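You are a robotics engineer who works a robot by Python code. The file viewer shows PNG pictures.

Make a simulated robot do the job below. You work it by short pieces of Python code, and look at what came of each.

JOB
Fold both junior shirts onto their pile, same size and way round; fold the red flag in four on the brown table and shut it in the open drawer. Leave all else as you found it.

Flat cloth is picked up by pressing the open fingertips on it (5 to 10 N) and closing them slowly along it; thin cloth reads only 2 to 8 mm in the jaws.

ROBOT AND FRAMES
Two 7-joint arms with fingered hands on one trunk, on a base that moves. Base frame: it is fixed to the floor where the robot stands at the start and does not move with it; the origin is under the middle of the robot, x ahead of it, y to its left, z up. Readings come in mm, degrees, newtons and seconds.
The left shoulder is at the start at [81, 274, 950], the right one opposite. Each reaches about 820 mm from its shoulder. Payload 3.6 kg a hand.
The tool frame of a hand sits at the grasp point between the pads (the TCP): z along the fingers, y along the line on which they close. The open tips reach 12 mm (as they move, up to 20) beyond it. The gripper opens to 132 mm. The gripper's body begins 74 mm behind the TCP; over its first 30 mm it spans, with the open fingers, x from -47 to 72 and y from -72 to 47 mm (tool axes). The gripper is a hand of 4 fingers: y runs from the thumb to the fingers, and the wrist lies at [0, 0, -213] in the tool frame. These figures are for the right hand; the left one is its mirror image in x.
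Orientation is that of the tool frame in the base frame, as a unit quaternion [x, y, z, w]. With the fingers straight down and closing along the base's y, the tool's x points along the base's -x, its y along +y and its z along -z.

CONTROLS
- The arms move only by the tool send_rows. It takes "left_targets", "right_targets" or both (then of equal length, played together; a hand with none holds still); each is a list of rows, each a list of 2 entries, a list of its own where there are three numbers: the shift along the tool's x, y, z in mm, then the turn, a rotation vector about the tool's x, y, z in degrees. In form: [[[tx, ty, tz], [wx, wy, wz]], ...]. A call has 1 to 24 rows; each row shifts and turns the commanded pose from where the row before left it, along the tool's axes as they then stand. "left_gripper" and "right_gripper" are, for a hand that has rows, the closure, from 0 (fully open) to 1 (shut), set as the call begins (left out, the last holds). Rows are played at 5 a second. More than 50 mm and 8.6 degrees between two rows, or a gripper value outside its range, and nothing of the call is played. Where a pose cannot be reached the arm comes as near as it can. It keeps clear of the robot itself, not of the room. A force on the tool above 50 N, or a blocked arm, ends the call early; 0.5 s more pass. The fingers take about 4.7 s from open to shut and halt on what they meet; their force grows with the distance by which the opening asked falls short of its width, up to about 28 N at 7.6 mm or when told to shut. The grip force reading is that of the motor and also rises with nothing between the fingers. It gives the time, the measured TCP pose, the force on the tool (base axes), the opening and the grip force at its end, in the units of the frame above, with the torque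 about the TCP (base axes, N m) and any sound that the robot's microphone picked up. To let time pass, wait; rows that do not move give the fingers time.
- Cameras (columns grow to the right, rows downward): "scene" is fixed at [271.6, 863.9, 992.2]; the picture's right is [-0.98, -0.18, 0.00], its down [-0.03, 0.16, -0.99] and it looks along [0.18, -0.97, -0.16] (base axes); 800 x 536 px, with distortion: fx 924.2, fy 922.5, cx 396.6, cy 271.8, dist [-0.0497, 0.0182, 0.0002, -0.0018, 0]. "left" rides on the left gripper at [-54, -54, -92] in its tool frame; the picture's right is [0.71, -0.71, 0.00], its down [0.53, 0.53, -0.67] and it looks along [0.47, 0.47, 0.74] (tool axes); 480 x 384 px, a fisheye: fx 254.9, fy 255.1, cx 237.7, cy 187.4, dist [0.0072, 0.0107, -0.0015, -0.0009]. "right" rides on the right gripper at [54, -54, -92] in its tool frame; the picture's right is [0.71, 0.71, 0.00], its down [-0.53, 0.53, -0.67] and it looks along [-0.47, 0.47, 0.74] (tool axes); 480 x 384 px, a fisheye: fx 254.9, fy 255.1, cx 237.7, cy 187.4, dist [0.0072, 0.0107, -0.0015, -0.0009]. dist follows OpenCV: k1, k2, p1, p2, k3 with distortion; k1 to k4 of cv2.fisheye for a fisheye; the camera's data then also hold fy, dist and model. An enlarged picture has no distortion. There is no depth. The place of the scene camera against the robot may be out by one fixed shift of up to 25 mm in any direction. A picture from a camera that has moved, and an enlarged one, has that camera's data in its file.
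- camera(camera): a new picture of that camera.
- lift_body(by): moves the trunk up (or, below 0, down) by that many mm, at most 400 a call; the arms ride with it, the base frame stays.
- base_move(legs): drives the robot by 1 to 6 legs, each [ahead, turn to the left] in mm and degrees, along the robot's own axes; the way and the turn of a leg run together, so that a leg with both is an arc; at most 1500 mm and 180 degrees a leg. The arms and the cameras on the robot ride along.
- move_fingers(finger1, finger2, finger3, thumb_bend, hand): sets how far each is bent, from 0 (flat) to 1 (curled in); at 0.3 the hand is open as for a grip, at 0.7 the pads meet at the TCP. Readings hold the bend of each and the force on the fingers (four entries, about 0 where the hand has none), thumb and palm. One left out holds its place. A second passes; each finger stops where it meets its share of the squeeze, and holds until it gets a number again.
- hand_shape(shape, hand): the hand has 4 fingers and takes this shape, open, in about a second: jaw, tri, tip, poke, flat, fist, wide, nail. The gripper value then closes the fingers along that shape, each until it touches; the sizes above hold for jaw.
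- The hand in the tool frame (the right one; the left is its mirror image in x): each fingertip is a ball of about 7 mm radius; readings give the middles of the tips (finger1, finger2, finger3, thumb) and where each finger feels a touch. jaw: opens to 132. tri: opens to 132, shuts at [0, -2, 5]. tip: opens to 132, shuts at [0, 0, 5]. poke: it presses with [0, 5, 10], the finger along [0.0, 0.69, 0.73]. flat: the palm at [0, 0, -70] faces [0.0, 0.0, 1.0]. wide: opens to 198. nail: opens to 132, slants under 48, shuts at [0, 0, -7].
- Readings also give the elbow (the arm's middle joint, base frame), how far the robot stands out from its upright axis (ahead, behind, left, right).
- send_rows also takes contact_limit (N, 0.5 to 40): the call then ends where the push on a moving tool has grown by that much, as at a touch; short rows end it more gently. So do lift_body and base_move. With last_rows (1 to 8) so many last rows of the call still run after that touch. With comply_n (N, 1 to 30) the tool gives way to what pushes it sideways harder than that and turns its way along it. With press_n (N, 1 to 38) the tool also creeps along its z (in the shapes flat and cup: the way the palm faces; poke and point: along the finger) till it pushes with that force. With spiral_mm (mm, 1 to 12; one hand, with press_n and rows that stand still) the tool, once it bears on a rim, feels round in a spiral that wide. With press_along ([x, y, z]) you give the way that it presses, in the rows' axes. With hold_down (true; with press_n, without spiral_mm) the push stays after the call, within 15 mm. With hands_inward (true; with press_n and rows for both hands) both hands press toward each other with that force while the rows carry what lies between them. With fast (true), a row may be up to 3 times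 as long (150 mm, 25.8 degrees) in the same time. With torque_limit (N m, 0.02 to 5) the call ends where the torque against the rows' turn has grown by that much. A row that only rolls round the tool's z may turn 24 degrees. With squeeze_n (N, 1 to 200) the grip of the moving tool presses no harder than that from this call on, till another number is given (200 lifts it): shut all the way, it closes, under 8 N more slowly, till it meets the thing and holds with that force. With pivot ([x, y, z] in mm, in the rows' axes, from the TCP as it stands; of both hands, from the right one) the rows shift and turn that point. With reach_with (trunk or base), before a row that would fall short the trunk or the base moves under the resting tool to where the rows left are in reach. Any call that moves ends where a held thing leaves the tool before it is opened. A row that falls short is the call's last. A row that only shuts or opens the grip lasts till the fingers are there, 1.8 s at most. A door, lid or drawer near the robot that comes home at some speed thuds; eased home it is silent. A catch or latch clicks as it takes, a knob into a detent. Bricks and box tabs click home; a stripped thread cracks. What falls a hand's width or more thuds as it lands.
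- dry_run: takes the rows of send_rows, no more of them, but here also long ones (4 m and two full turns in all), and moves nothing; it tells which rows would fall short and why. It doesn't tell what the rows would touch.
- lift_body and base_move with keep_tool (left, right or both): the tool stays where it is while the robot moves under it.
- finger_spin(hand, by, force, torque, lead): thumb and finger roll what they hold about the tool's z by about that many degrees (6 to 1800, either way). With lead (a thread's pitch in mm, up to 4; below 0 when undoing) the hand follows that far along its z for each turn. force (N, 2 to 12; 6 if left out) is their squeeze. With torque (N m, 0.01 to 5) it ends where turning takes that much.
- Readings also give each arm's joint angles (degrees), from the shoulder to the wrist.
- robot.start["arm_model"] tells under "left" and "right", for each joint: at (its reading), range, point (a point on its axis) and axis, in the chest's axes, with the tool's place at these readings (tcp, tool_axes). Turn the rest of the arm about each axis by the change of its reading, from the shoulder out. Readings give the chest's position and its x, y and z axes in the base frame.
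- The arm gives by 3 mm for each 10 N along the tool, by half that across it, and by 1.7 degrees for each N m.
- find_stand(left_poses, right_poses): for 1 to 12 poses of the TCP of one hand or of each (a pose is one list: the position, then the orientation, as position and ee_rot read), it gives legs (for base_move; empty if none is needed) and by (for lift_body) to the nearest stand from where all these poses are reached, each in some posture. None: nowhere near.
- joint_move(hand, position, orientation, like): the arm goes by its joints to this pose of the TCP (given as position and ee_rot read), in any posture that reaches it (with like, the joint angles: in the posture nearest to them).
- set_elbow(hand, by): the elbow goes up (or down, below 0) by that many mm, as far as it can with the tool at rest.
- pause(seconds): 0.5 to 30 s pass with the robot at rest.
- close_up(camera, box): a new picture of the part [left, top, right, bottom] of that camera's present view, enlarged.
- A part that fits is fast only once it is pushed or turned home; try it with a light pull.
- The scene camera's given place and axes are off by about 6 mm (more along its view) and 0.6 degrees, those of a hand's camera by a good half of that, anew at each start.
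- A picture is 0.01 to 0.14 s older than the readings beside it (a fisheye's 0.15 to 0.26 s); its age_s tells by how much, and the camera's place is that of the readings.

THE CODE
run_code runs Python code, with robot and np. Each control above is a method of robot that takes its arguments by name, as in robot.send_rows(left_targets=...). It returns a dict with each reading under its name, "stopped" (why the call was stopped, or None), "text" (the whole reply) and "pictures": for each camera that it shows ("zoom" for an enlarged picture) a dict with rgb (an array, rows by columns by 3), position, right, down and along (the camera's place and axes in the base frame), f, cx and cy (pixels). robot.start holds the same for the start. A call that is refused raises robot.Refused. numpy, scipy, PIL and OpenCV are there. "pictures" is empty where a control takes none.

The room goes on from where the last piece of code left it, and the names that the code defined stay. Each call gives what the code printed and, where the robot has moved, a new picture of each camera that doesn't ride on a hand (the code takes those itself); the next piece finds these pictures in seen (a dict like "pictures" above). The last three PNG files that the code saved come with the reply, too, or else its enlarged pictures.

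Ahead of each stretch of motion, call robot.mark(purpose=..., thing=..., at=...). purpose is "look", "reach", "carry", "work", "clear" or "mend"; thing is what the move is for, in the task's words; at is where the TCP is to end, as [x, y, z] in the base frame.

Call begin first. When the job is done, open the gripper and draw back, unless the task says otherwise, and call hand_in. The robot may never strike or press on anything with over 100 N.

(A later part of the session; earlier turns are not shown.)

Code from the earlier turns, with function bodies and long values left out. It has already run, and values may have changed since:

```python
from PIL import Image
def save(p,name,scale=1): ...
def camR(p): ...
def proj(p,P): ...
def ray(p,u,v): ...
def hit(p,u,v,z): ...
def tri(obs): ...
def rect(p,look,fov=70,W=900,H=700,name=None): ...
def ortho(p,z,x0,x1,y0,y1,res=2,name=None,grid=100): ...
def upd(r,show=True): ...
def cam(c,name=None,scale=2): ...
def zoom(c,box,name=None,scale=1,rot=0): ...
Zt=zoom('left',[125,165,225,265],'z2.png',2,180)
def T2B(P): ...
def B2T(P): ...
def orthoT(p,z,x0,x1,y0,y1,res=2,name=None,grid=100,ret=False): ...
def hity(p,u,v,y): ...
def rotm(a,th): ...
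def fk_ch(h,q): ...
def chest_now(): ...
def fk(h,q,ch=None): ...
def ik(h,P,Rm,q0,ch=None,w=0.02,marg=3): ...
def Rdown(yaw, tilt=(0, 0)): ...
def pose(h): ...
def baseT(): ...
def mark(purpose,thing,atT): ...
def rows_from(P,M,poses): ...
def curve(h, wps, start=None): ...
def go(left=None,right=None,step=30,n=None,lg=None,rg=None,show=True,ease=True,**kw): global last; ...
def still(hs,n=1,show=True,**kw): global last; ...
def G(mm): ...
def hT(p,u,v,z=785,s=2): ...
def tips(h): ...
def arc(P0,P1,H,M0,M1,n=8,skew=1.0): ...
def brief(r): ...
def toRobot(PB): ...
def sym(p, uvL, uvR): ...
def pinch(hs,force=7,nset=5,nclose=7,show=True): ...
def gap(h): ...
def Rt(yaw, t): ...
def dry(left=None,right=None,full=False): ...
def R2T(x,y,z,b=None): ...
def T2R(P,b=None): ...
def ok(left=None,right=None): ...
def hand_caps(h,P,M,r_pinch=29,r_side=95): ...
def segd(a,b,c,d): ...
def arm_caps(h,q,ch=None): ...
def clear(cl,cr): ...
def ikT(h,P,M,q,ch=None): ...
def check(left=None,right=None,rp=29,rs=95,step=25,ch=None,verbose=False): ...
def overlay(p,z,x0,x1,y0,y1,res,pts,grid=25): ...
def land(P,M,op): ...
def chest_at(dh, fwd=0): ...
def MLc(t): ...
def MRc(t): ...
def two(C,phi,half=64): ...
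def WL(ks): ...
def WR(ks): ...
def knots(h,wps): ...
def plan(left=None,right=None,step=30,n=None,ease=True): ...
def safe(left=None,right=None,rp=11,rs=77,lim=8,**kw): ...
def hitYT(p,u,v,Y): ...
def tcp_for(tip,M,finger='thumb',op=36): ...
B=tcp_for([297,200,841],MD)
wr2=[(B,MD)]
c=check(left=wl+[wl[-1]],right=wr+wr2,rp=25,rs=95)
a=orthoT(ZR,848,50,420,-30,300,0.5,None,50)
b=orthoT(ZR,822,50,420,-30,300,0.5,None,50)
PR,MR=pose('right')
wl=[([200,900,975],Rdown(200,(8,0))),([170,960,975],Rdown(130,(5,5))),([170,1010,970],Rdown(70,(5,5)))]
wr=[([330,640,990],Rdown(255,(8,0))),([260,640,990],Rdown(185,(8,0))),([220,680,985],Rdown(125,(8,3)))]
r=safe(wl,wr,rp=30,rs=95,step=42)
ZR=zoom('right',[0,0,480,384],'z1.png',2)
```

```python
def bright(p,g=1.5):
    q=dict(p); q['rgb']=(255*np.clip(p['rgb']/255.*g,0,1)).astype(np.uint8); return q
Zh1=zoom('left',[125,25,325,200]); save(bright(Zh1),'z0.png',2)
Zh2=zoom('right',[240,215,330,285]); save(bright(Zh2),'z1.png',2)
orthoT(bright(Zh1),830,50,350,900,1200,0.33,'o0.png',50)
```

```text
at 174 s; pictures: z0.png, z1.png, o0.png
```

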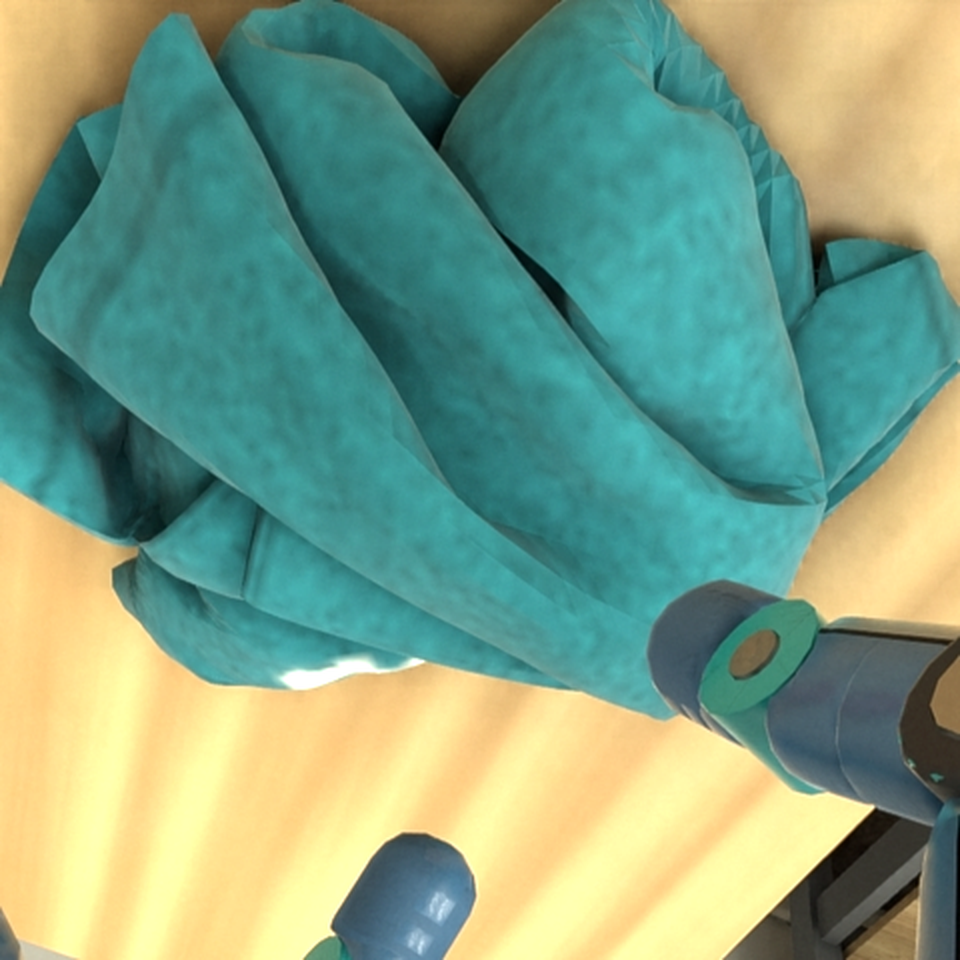

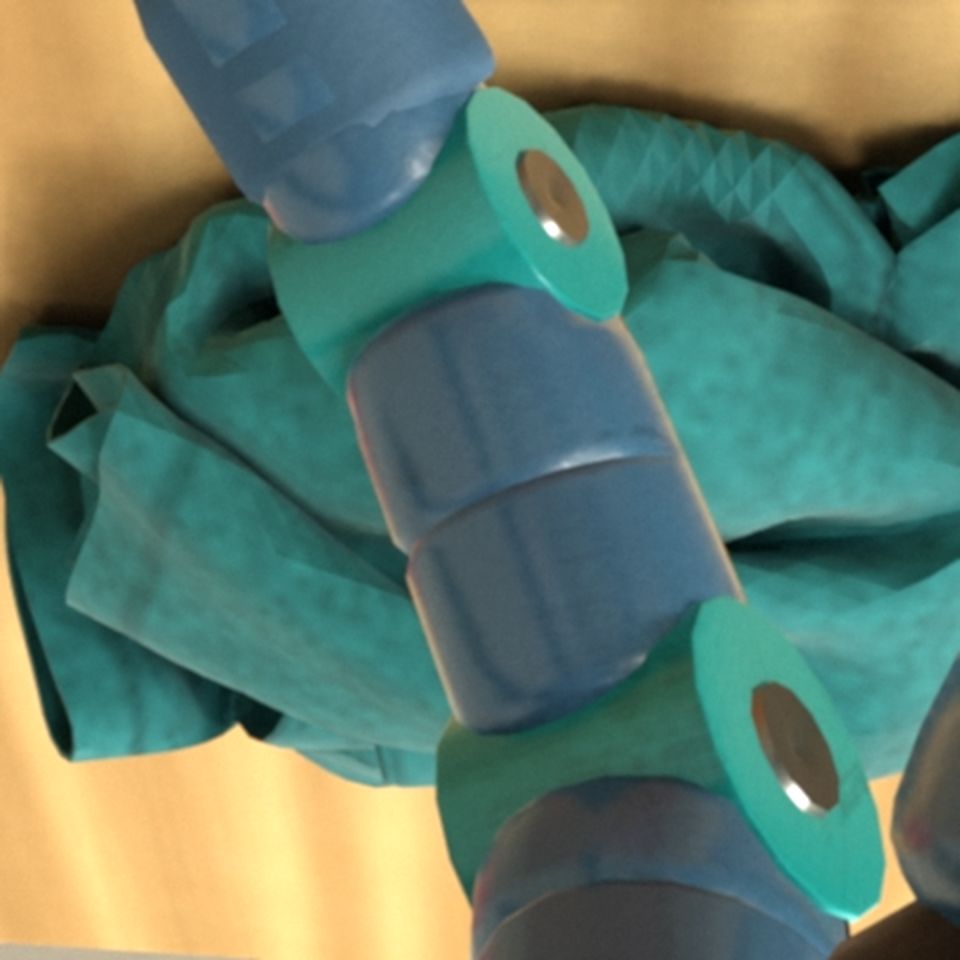

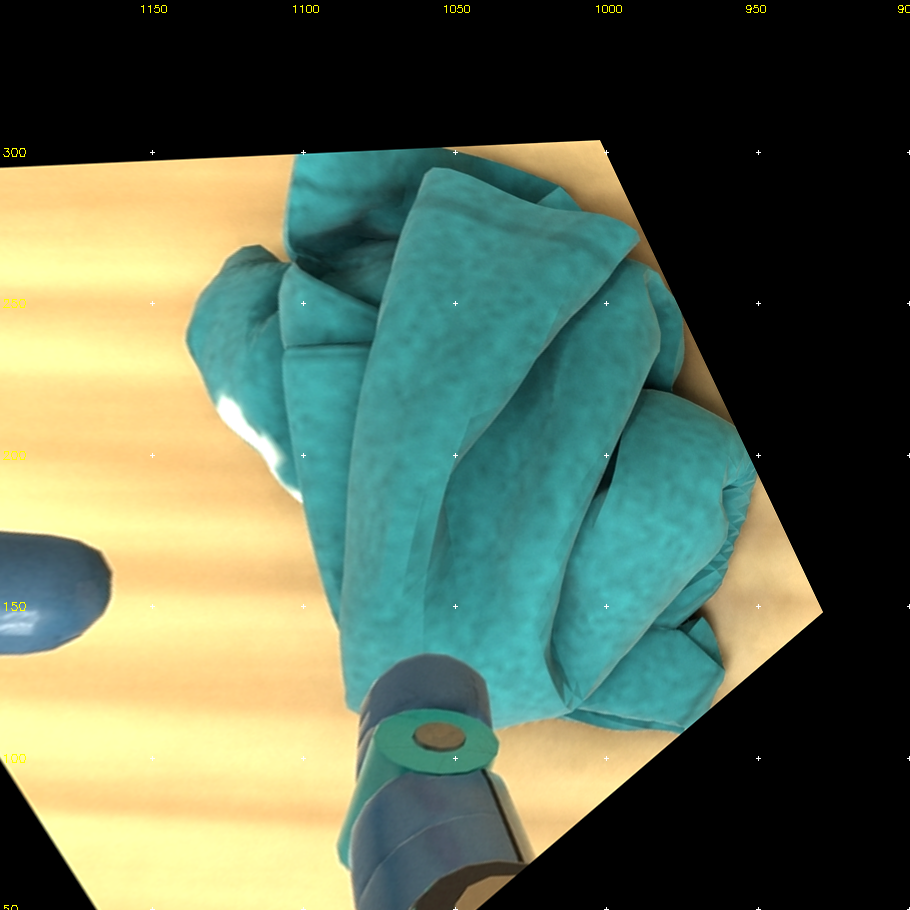

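```python
for nm,ob in [('hem end A',[(Zh1,178/2,14/2),(Zh2,100/2,367/2)]),('hem end B',[(Zh1,33/2,312/2),(Zh2,67/2,603/2)]),('lower piece',[(Zh1,78/2,122/2),(Zh2,20/2,330/2)]),('seam',[(Zh1,245/2,598/2),(Zh2,380/2,783/2)])]:
    X,e=tri(ob); print(nm,B2T(X),np.round(e,1))
Z3=zoom('left',[105,20,200,140]); save(bright(Z3),'z0.png',2)
Z4=zoom('right',[236,235,276,275]); save(bright(Z4,1.8),'z1.png',2)
save(bright(Zt),'z2.png',2)
```

```text
hem end A [273.82 990.26 827.63] [0.5 0.5]
hem end B [ 287.53 1048.25  845.19] [0.1 0.1]
lower piece [ 300.44 1026.83  796.95] [1.1 1.1]
seam [ 228.37 1079.68  864.28] [0.1 0.1]
at 174 s; pictures: z0.png, z1.png, z2.png
```

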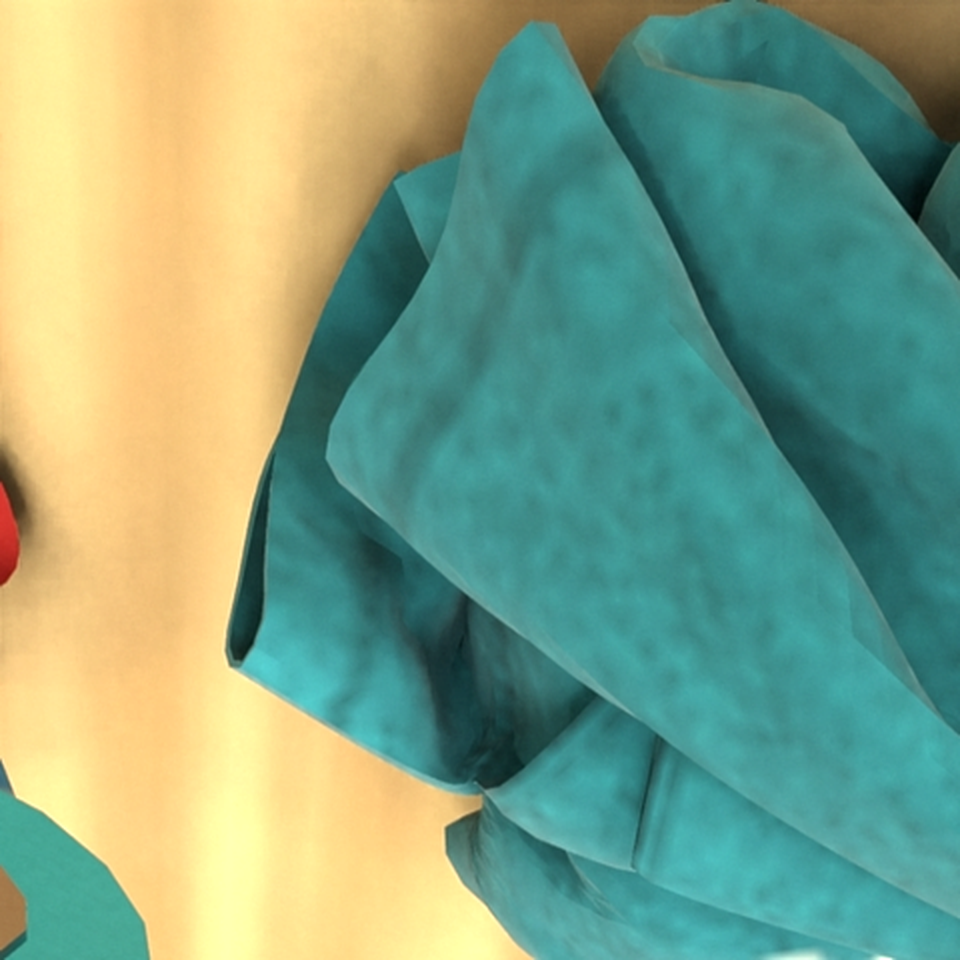

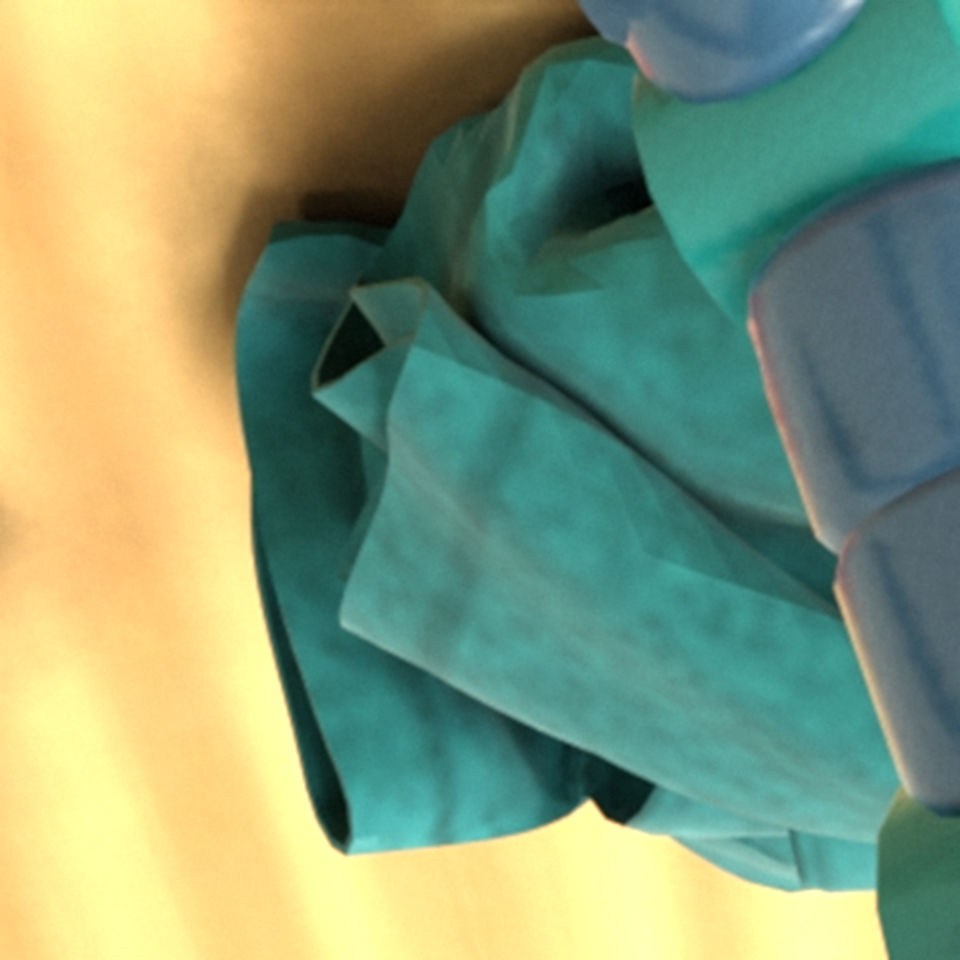

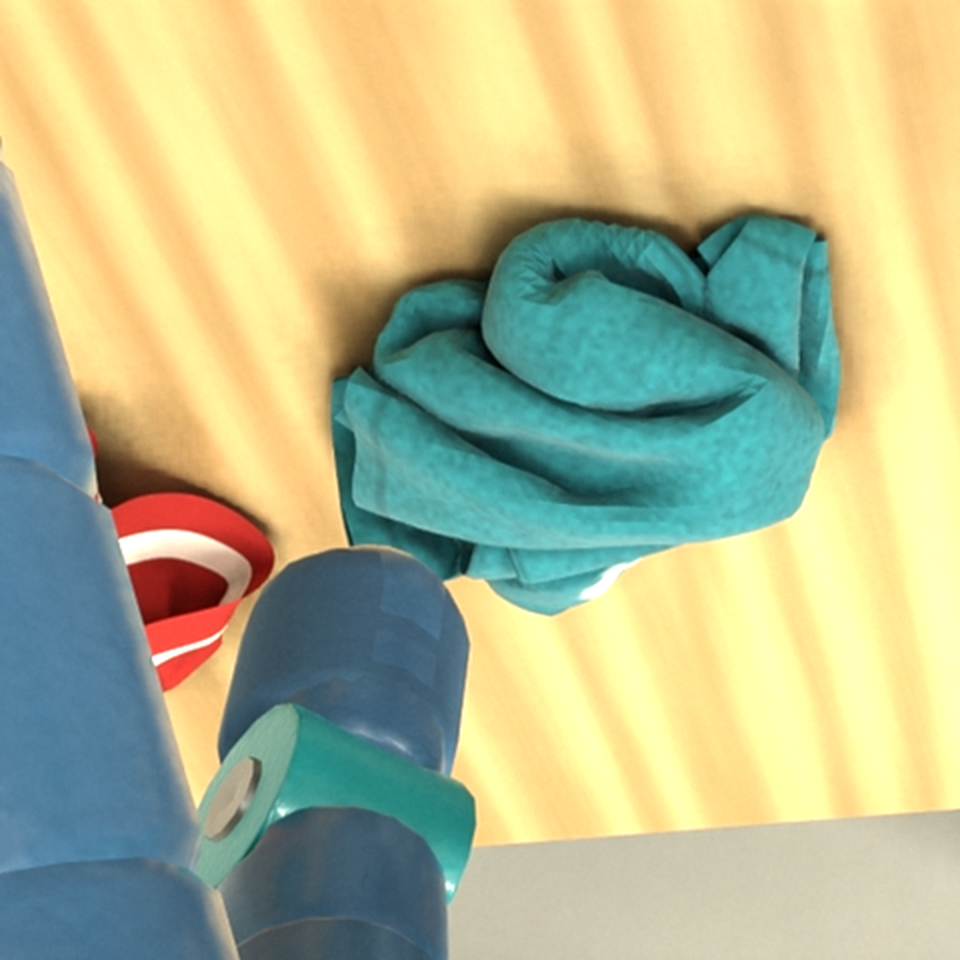

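```python
Z5=zoom('left',[265,55,355,160]); save(bright(Z5),'z0.png',2)
Z6=zoom('right',[290,225,340,275]); save(bright(Z6,1.8),'z1.png',2)
for z in (795,810): print([hT(Zt,u,v,z) for u,v in [(700,245),(745,215),(815,230),(828,240),(838,380),(708,285)]])
print([hT(Zh1,u,v,800) for u,v in [(828,240),(922,250),(959,362),(828,510),(795,325)]])
```

```text
[array([128.9, 961.4, 795. ]), array([108.7, 949. , 795. ]), array([ 84.4, 960. , 795. ]), array([ 80.6, 965.6, 795. ]), array([  91.9, 1040.5,  795. ]), array([130.9, 982.2, 795. ])]
[array([123.9, 948.3, 810. ]), array([104.1, 936.1, 810. ]), array([ 80.5, 946.8, 810. ]), array([ 76.8, 952.4, 810. ]), array([  87.8, 1025.4,  810. ]), array([125.8, 968.5, 810. ])]
[array([139.9, 972.2, 800. ]), array([120.5, 964.7, 800. ]), array([ 97.6, 979.5, 800. ]), array([ 102.6, 1023.8,  800. ]), array([136.4, 990. , 800. ])]
at 174 s; pictures: z0.png, z1.png
```

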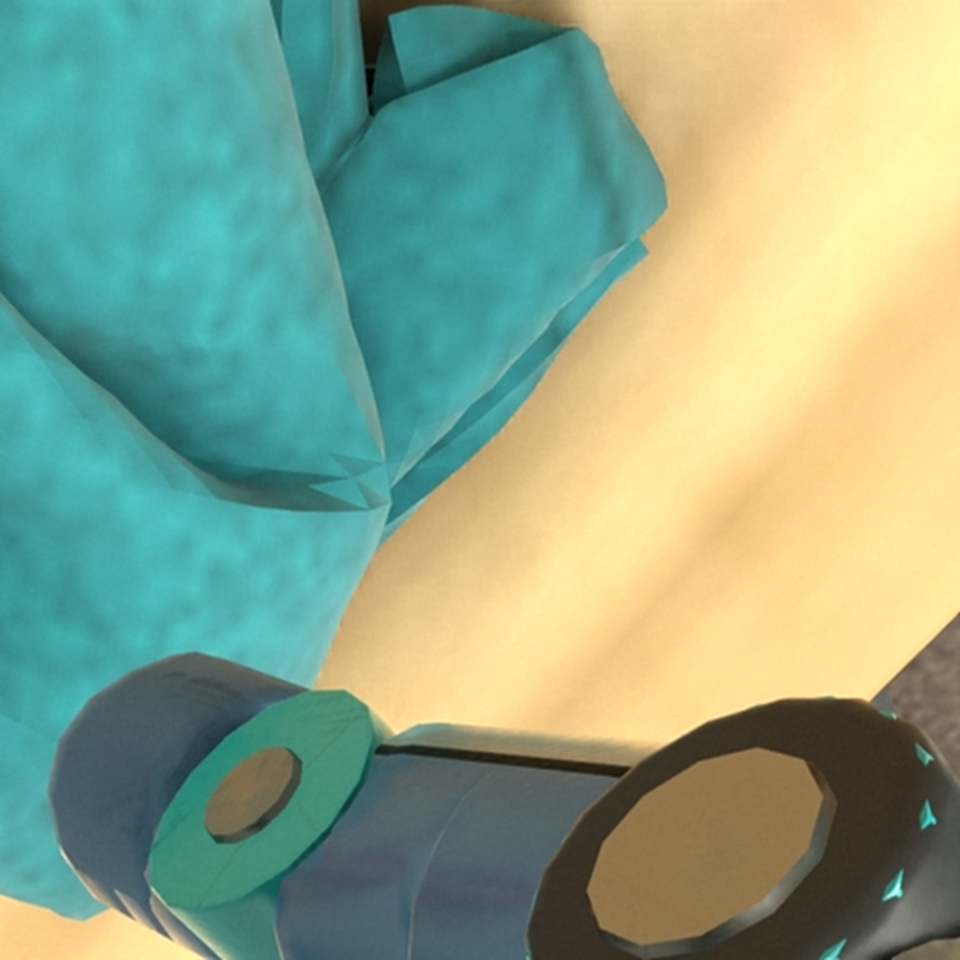

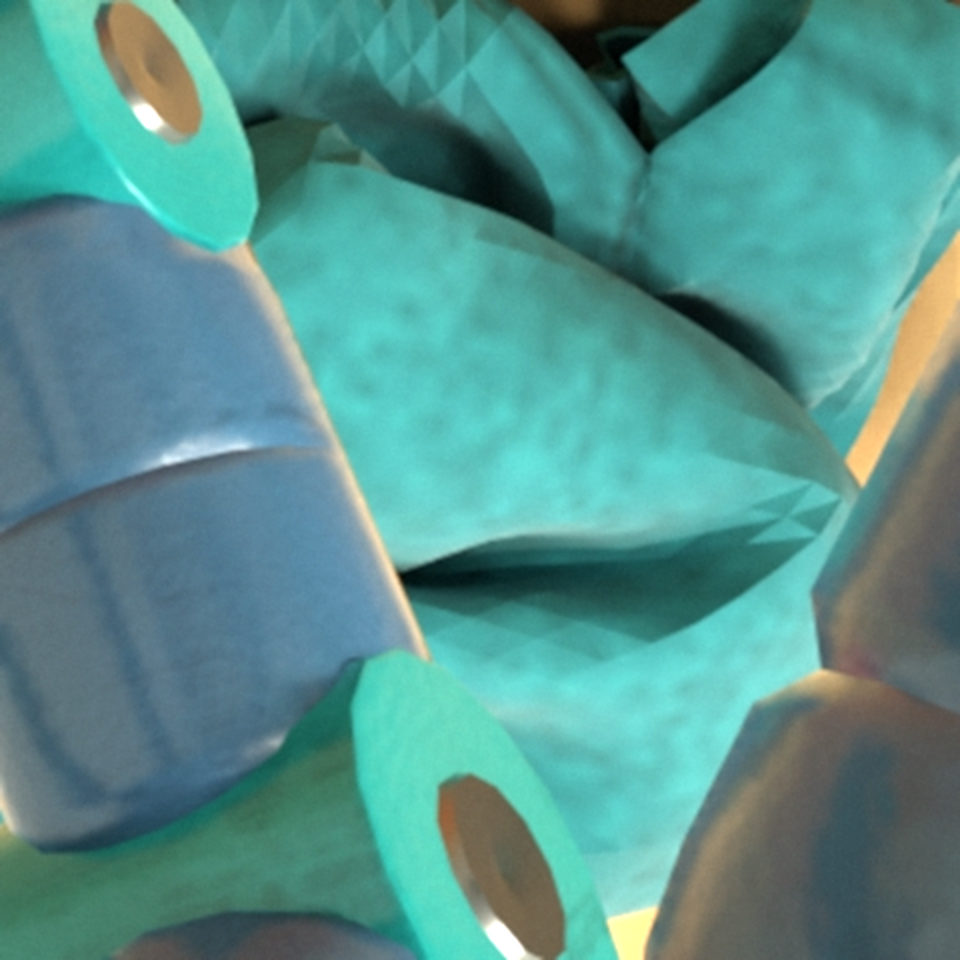

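```python
MC=Rt(248,-20)
wr=[([170,800,950],Rdown(190,(8,10))),([108,960,870],MC),([108,980,820],MC)]
wl=[([210,1090,1000],Rdown(110,(8,8))),([240,1180,1010],Rdown(160,(12,8))),([245,1200,1010],Rdown(175,(14,8)))]
mark('reach','teal junior shirt, near cuff',[108,980,805])
r=safe(wl,wr,rp=30,rs=95,step=35,rg=G(48))
R30=cam('right','r.png'); L30=cam('left','l.png')
```

```text
n 23 hands (103.6, 'sideA', 'cam', 19) arms (188.4, 'fore', 'wrist', 19) ik err 0.0 q end {'left': [127, 54, -103, 48, -67, 89, -5], 'right': [118, 11, -82, 76, -85, 67, 40]}
[20 rows] every row is in reach
t=178.6 stop=None baseT=[-273.1  683.9   17.6] chestz=946.2
 left: T=[ 245.2 1199.6 1010.1] z_ax=[ 0.25  0.14 -0.96] y_ax=[-0.97  0.1  -0.24] F=[-0.   1.4  0.3] open=35.1 ff=0.0 q=[127, 55, -102, 49, -68, 90, -5]
 right: T=[108.1 981.  820.6] z_ax=[ 0.12  0.32 -0.94] y_ax=[-0.36 -0.87 -0.34] F=[ 0.1 -0.  -0.4] open=48.1 ff=0.0 q=[117, 11, -81, 75, -85, 68, 40]
  >> stops so far: 1, the hardest at 52 N
at 179 s; pictures: scene, r.png, l.png
```

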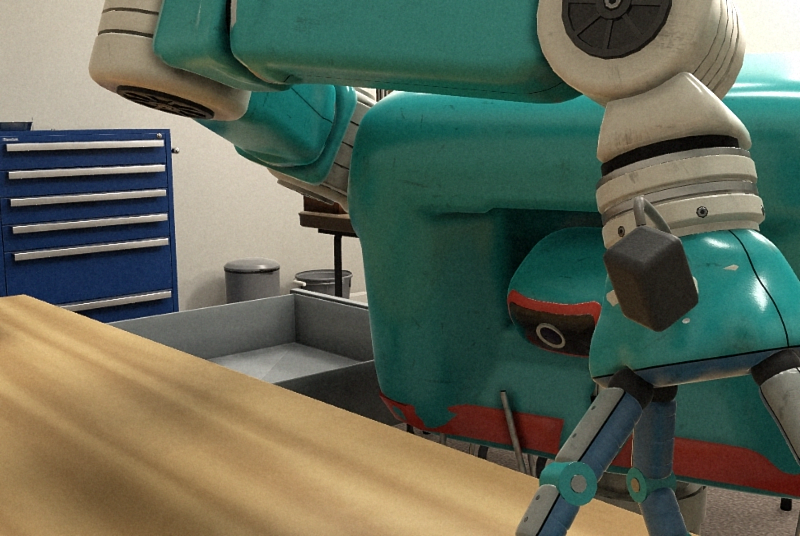

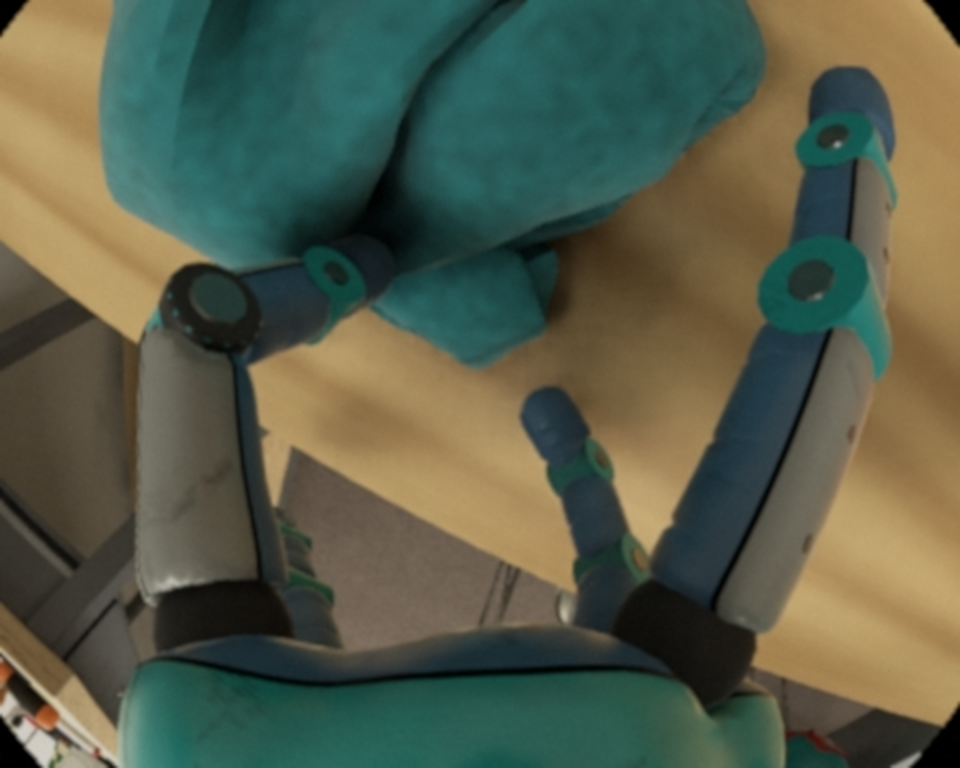

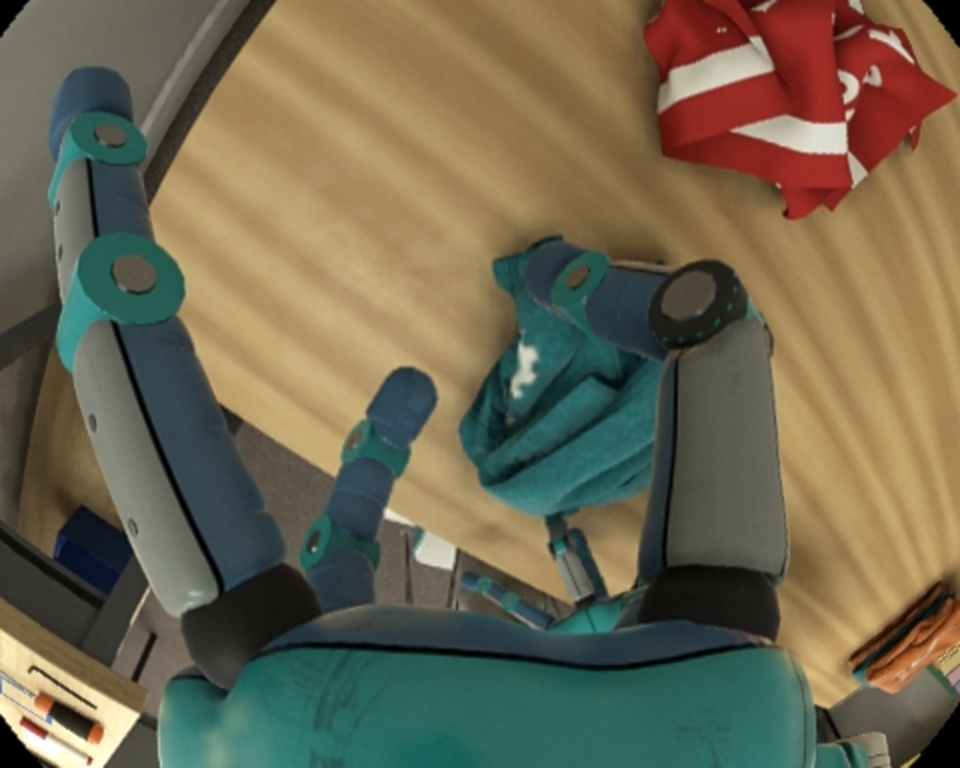

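```python
print(hT(R30,478,365,797),hT(R30,555,255,795),hT(R30,545,325,805),hT(R30,378,310,800),B2T(tips('right')))
MC=Rt(250,-12)
go(right=[([102,972,808],MC)],step=8,show=False)
still(['right'],5,press_n=6,show=False)
print(B2T(tips('right')))
PR,_=pose('right')
mark('work','teal junior shirt, pinch the cuff',PR)
go(right=[(PR+[3,8,-3],MC)],n=7,ease=False,rg=1,show=False)
still(['right'],2); print(gap('right'))
R31=cam('right','r.png')
```

```text
[ 92.1 980.9 797. ] [131.2 976.7 795. ] [116.5 970.6 805. ] [  94.3 1013.8  800. ] [[ 195.99  941.57  828.17]
 [  98.19  955.66  806.18]
 [  22.73 1014.14  826.84]
 [ 119.99 1009.31  826.28]]
[[ 192.06  937.4   809.46]
 [  93.22  945.71  789.3 ]
 [  16.59 1004.3   804.76]
 [ 113.9  1002.15  801.38]]
t=184.7 stop=None baseT=[-273.1  683.9   17.6] chestz=947.3
 left: T=[ 244.9 1199.4 1010.3] z_ax=[ 0.25  0.14 -0.96] y_ax=[-0.97  0.11 -0.24] F=[-0.3  1.5  0.6] open=35.1 ff=0.1 q=[128, 55, -105, 49, -66, 88, -5]
 right: T=[104.7 979.7 799. ] z_ax=[ 0.08  0.2  -0.98] y_ax=[-0.34 -0.92 -0.21] F=[0.2 0.1 6. ] open=0.0 ff=27.7 q=[109, 4, -70, 66, -93, 83, 32]
  >> stops so far: 1, the hardest at 52 N
12.0
at 185 s; pictures: scene, r.png
```

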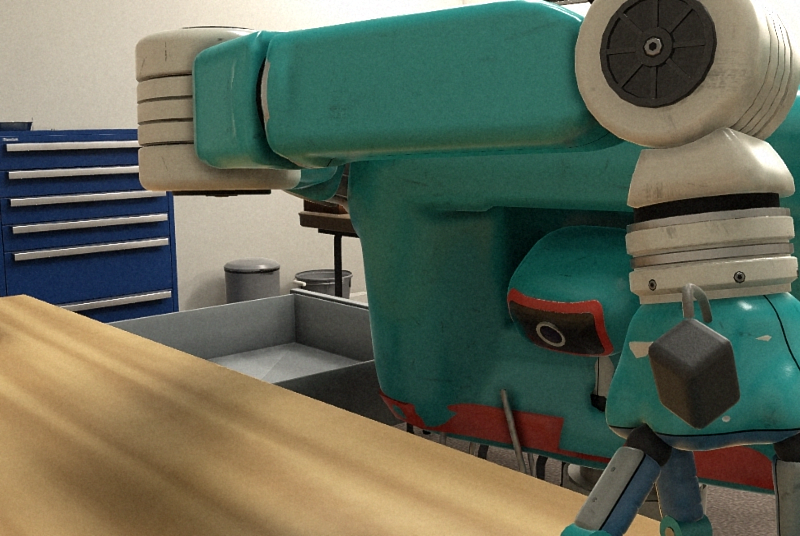

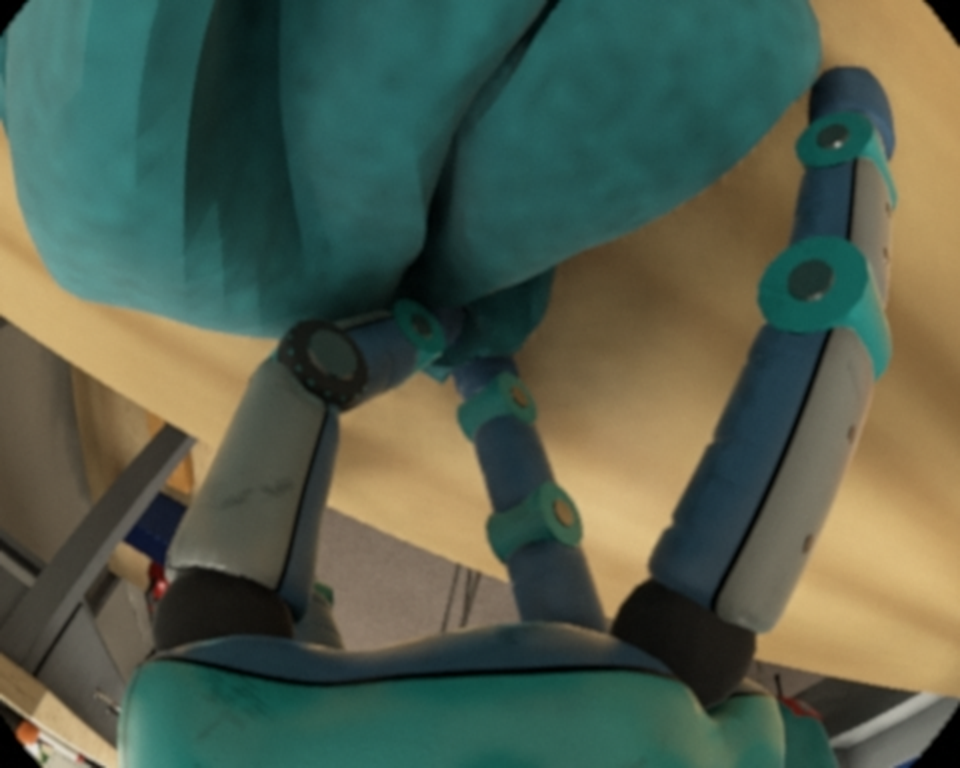

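```python
mark('work','teal junior shirt, lift it out to hang',[230,760,1440])
wr=[([125,930,850],MC),([200,800,960],Rt(250,-4)),([230,760,1040],Rdown(250,(12,5)))]
wl=[([240,1180,1010],None),([230,1130,1000],Rdown(195,(12,0))),([225,1100,990],Rdown(215,(12,-5)))]
r=safe(wl,wr,rp=30,rs=95,step=28)
print(gap('right'))
ZL=zoom('left',[0,0,480,384],'z0.png',2); ZR=zoom('right',[0,0,480,384],'z1.png',2)
```

```text
n 13 hands (111.3, 'sideA', 'cam', 1) arms (172.1, 'sideA', 'fore', 0) ik err 0.0 q end {'left': [131, 58, -106, 65, -53, 84, 47], 'right': [121, 40, -59, 77, -81, 110, 15]}
[10 rows] every row is in reach
t=188.7 stop=None baseT=[-273.1  683.9   17.6] chestz=946.5
 left: T=[ 225.3 1100.1  989.6] z_ax=[ 0.2  -0.09 -0.98] y_ax=[-0.81 -0.58 -0.12] F=[-0.9  1.7 -0.6] open=35.1 ff=0.1 q=[130, 58, -104, 65, -54, 85, 48]
 right: T=[ 232.1  761.3 1037.2] z_ax=[ 0.2   0.09 -0.98] y_ax=[-0.32 -0.94 -0.15] F=[ 0.2  0.  -1.2] open=0.0 ff=28.5 q=[127, 42, -70, 77, -73, 103, 13]
  >> stops so far: 1, the hardest at 52 N
12.1
at 189 s; pictures: scene, z0.png, z1.png
```

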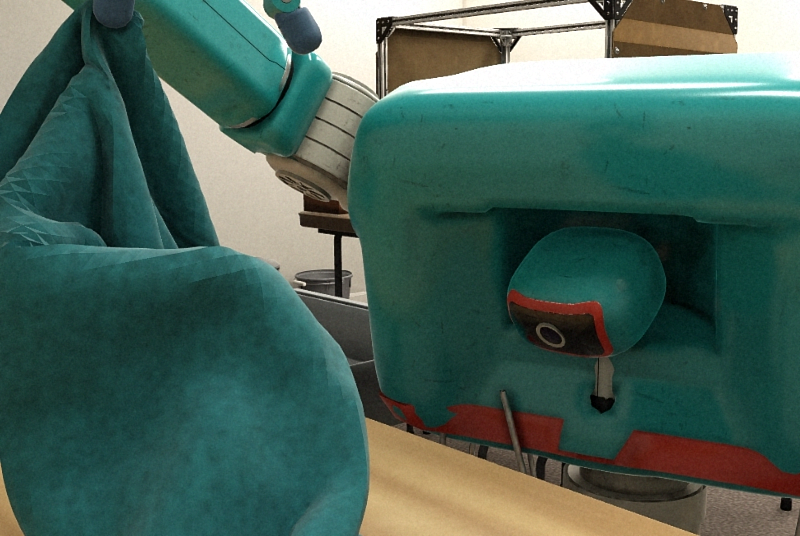

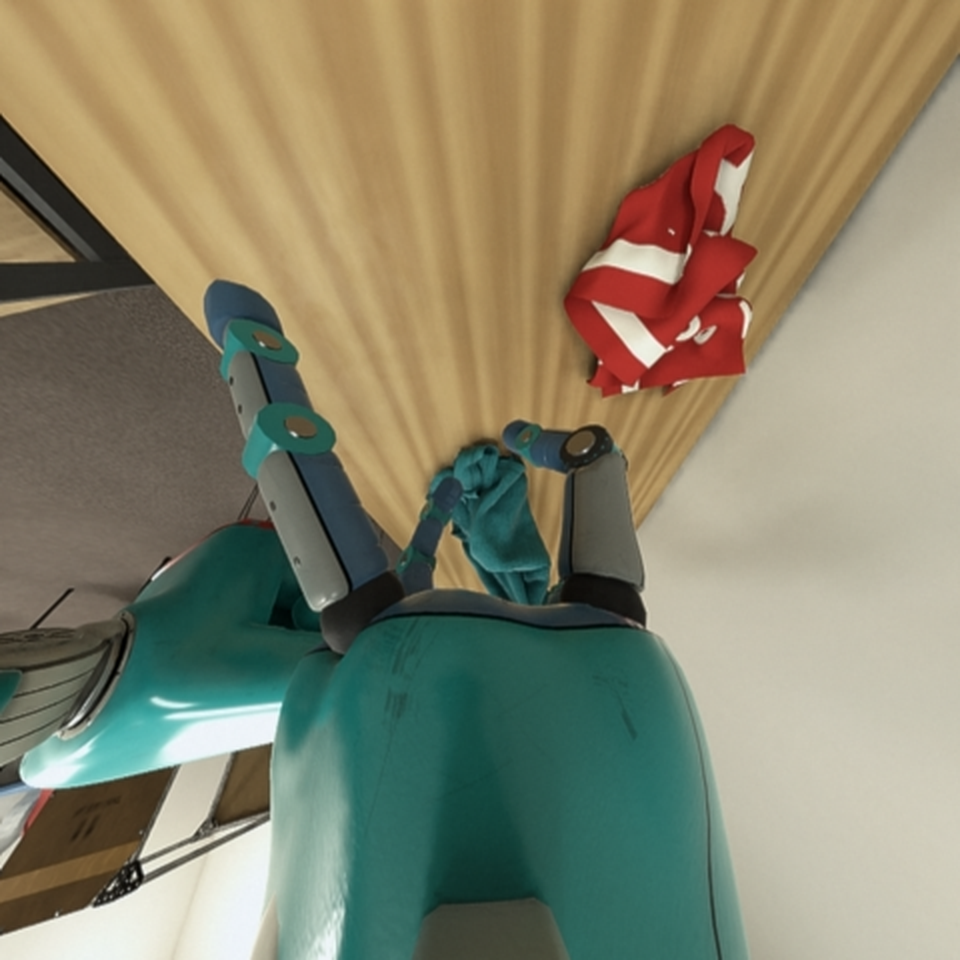

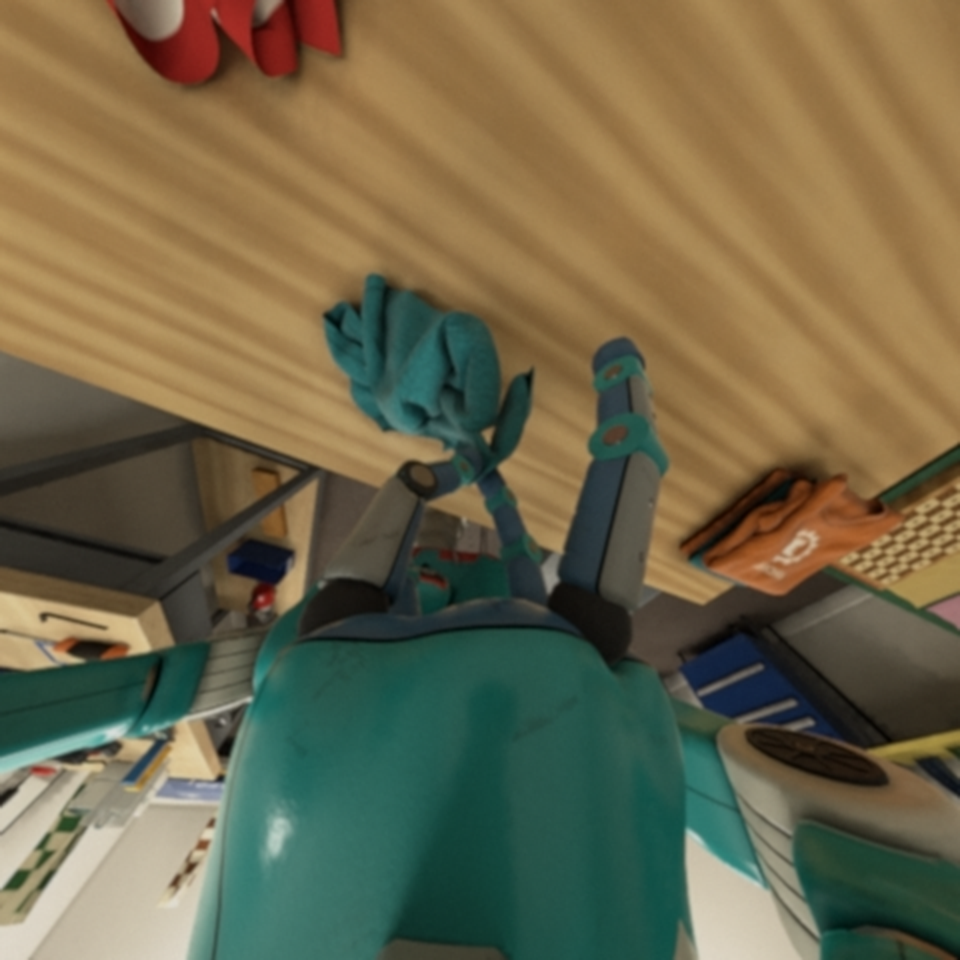

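```python
upd(robot.lift_body(by=400))
print(gap('right'))
ZL=zoom('left',[0,0,480,384],'z0.png',2); ZR=zoom('right',[0,0,480,384],'z1.png',2)
```

```text
t=196.7 stop=None baseT=[-273.1  683.9   17.6] chestz=1346.6
 left: T=[ 225.7 1101.3 1388.6] z_ax=[ 0.2  -0.08 -0.98] y_ax=[-0.81 -0.58 -0.12] F=[-0.6  1.2 -0.4] open=35.1 ff=0.0 q=[110, 48, -83, 50, -68, 94, 44]
 right: T=[ 233.4  762.1 1435.5] z_ax=[ 0.21  0.09 -0.97] y_ax=[-0.32 -0.94 -0.15] F=[ 0.1  0.2 -1.1] open=0.0 ff=28.5 q=[115, 36, -68, 67, -78, 104, 6]
  >> stops so far: 1, the hardest at 52 N
11.4
at 197 s; pictures: scene, z0.png, z1.png
```

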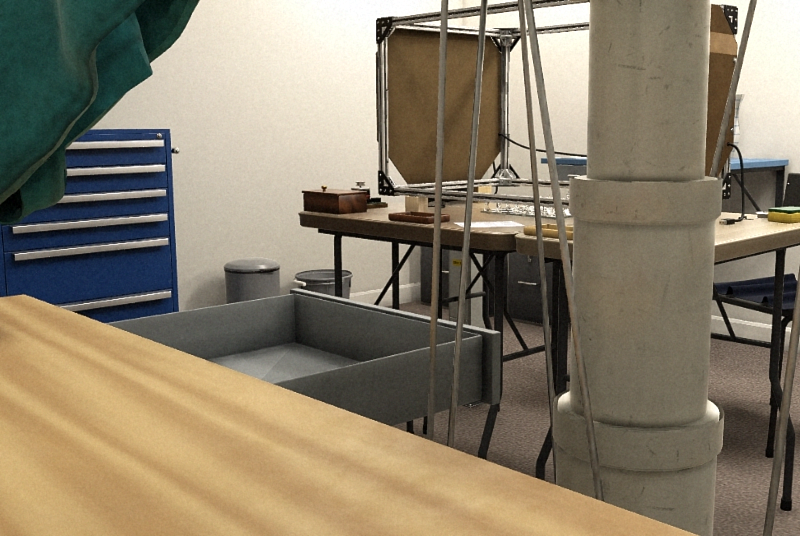

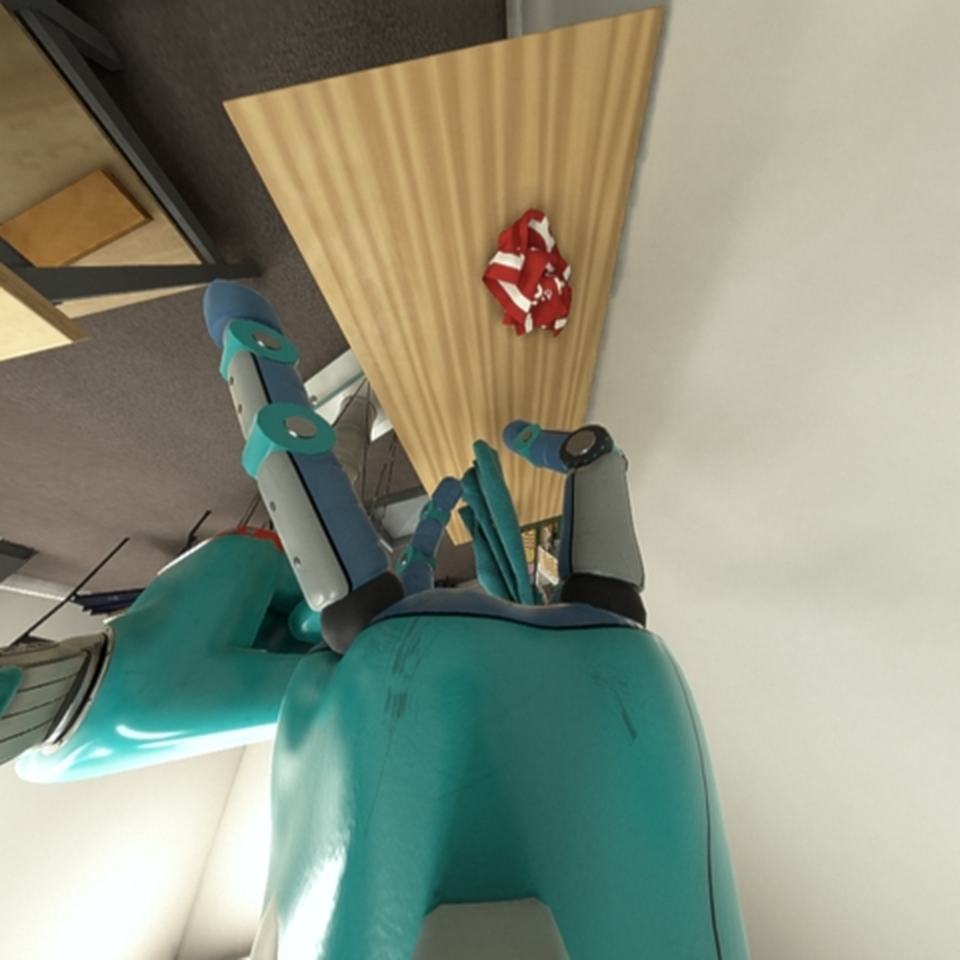

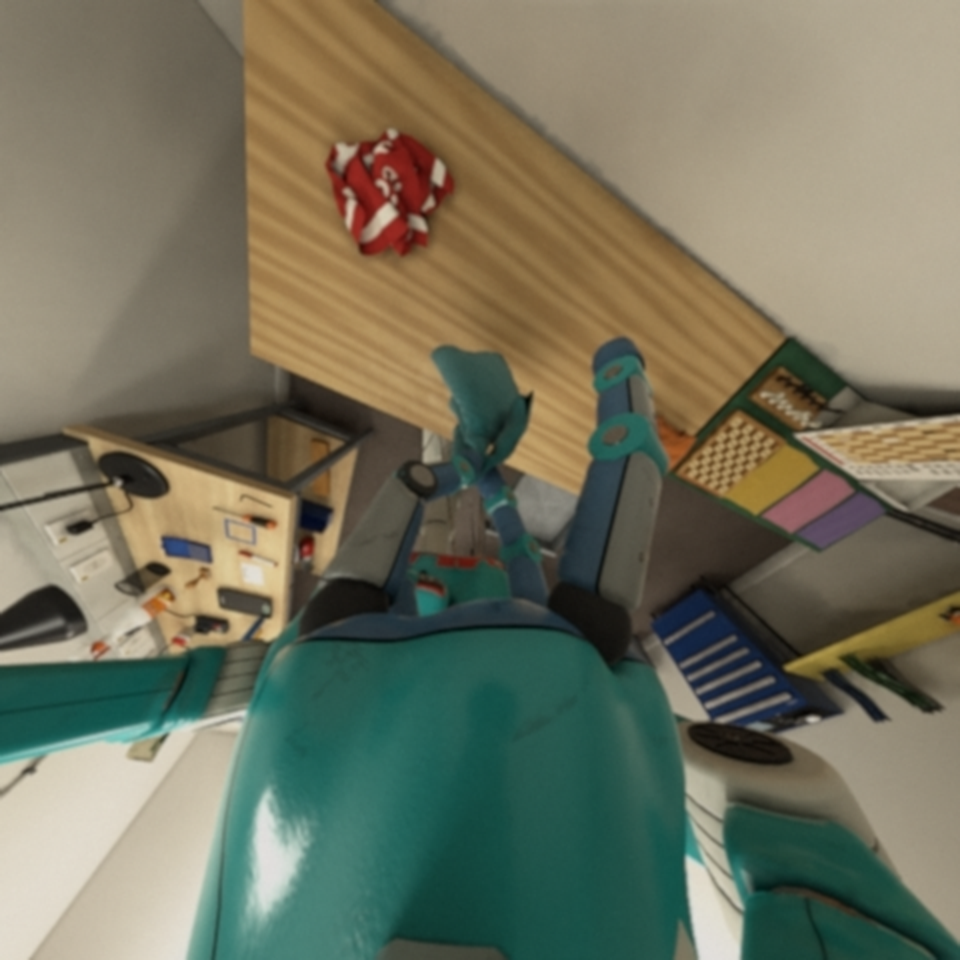

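```python
S=seen['scene']
print(hitYT(S,10,222,760),hitYT(S,152,72,760))
Z1=zoom('scene',[0,0,260,240]); save(bright(Z1,2),'z0.png',1.5)
Z2=zoom('left',[200,140,320,320]); save(bright(Z2,1.6),'z1.png',2)
Z3=zoom('right',[150,20,330,220]); save(bright(Z3,1.6),'z2.png',2)
```

```text
[293.04 760.   955.05] [ 231.25  760.   1013.08]
at 198 s; pictures: z0.png, z1.png, z2.png
```

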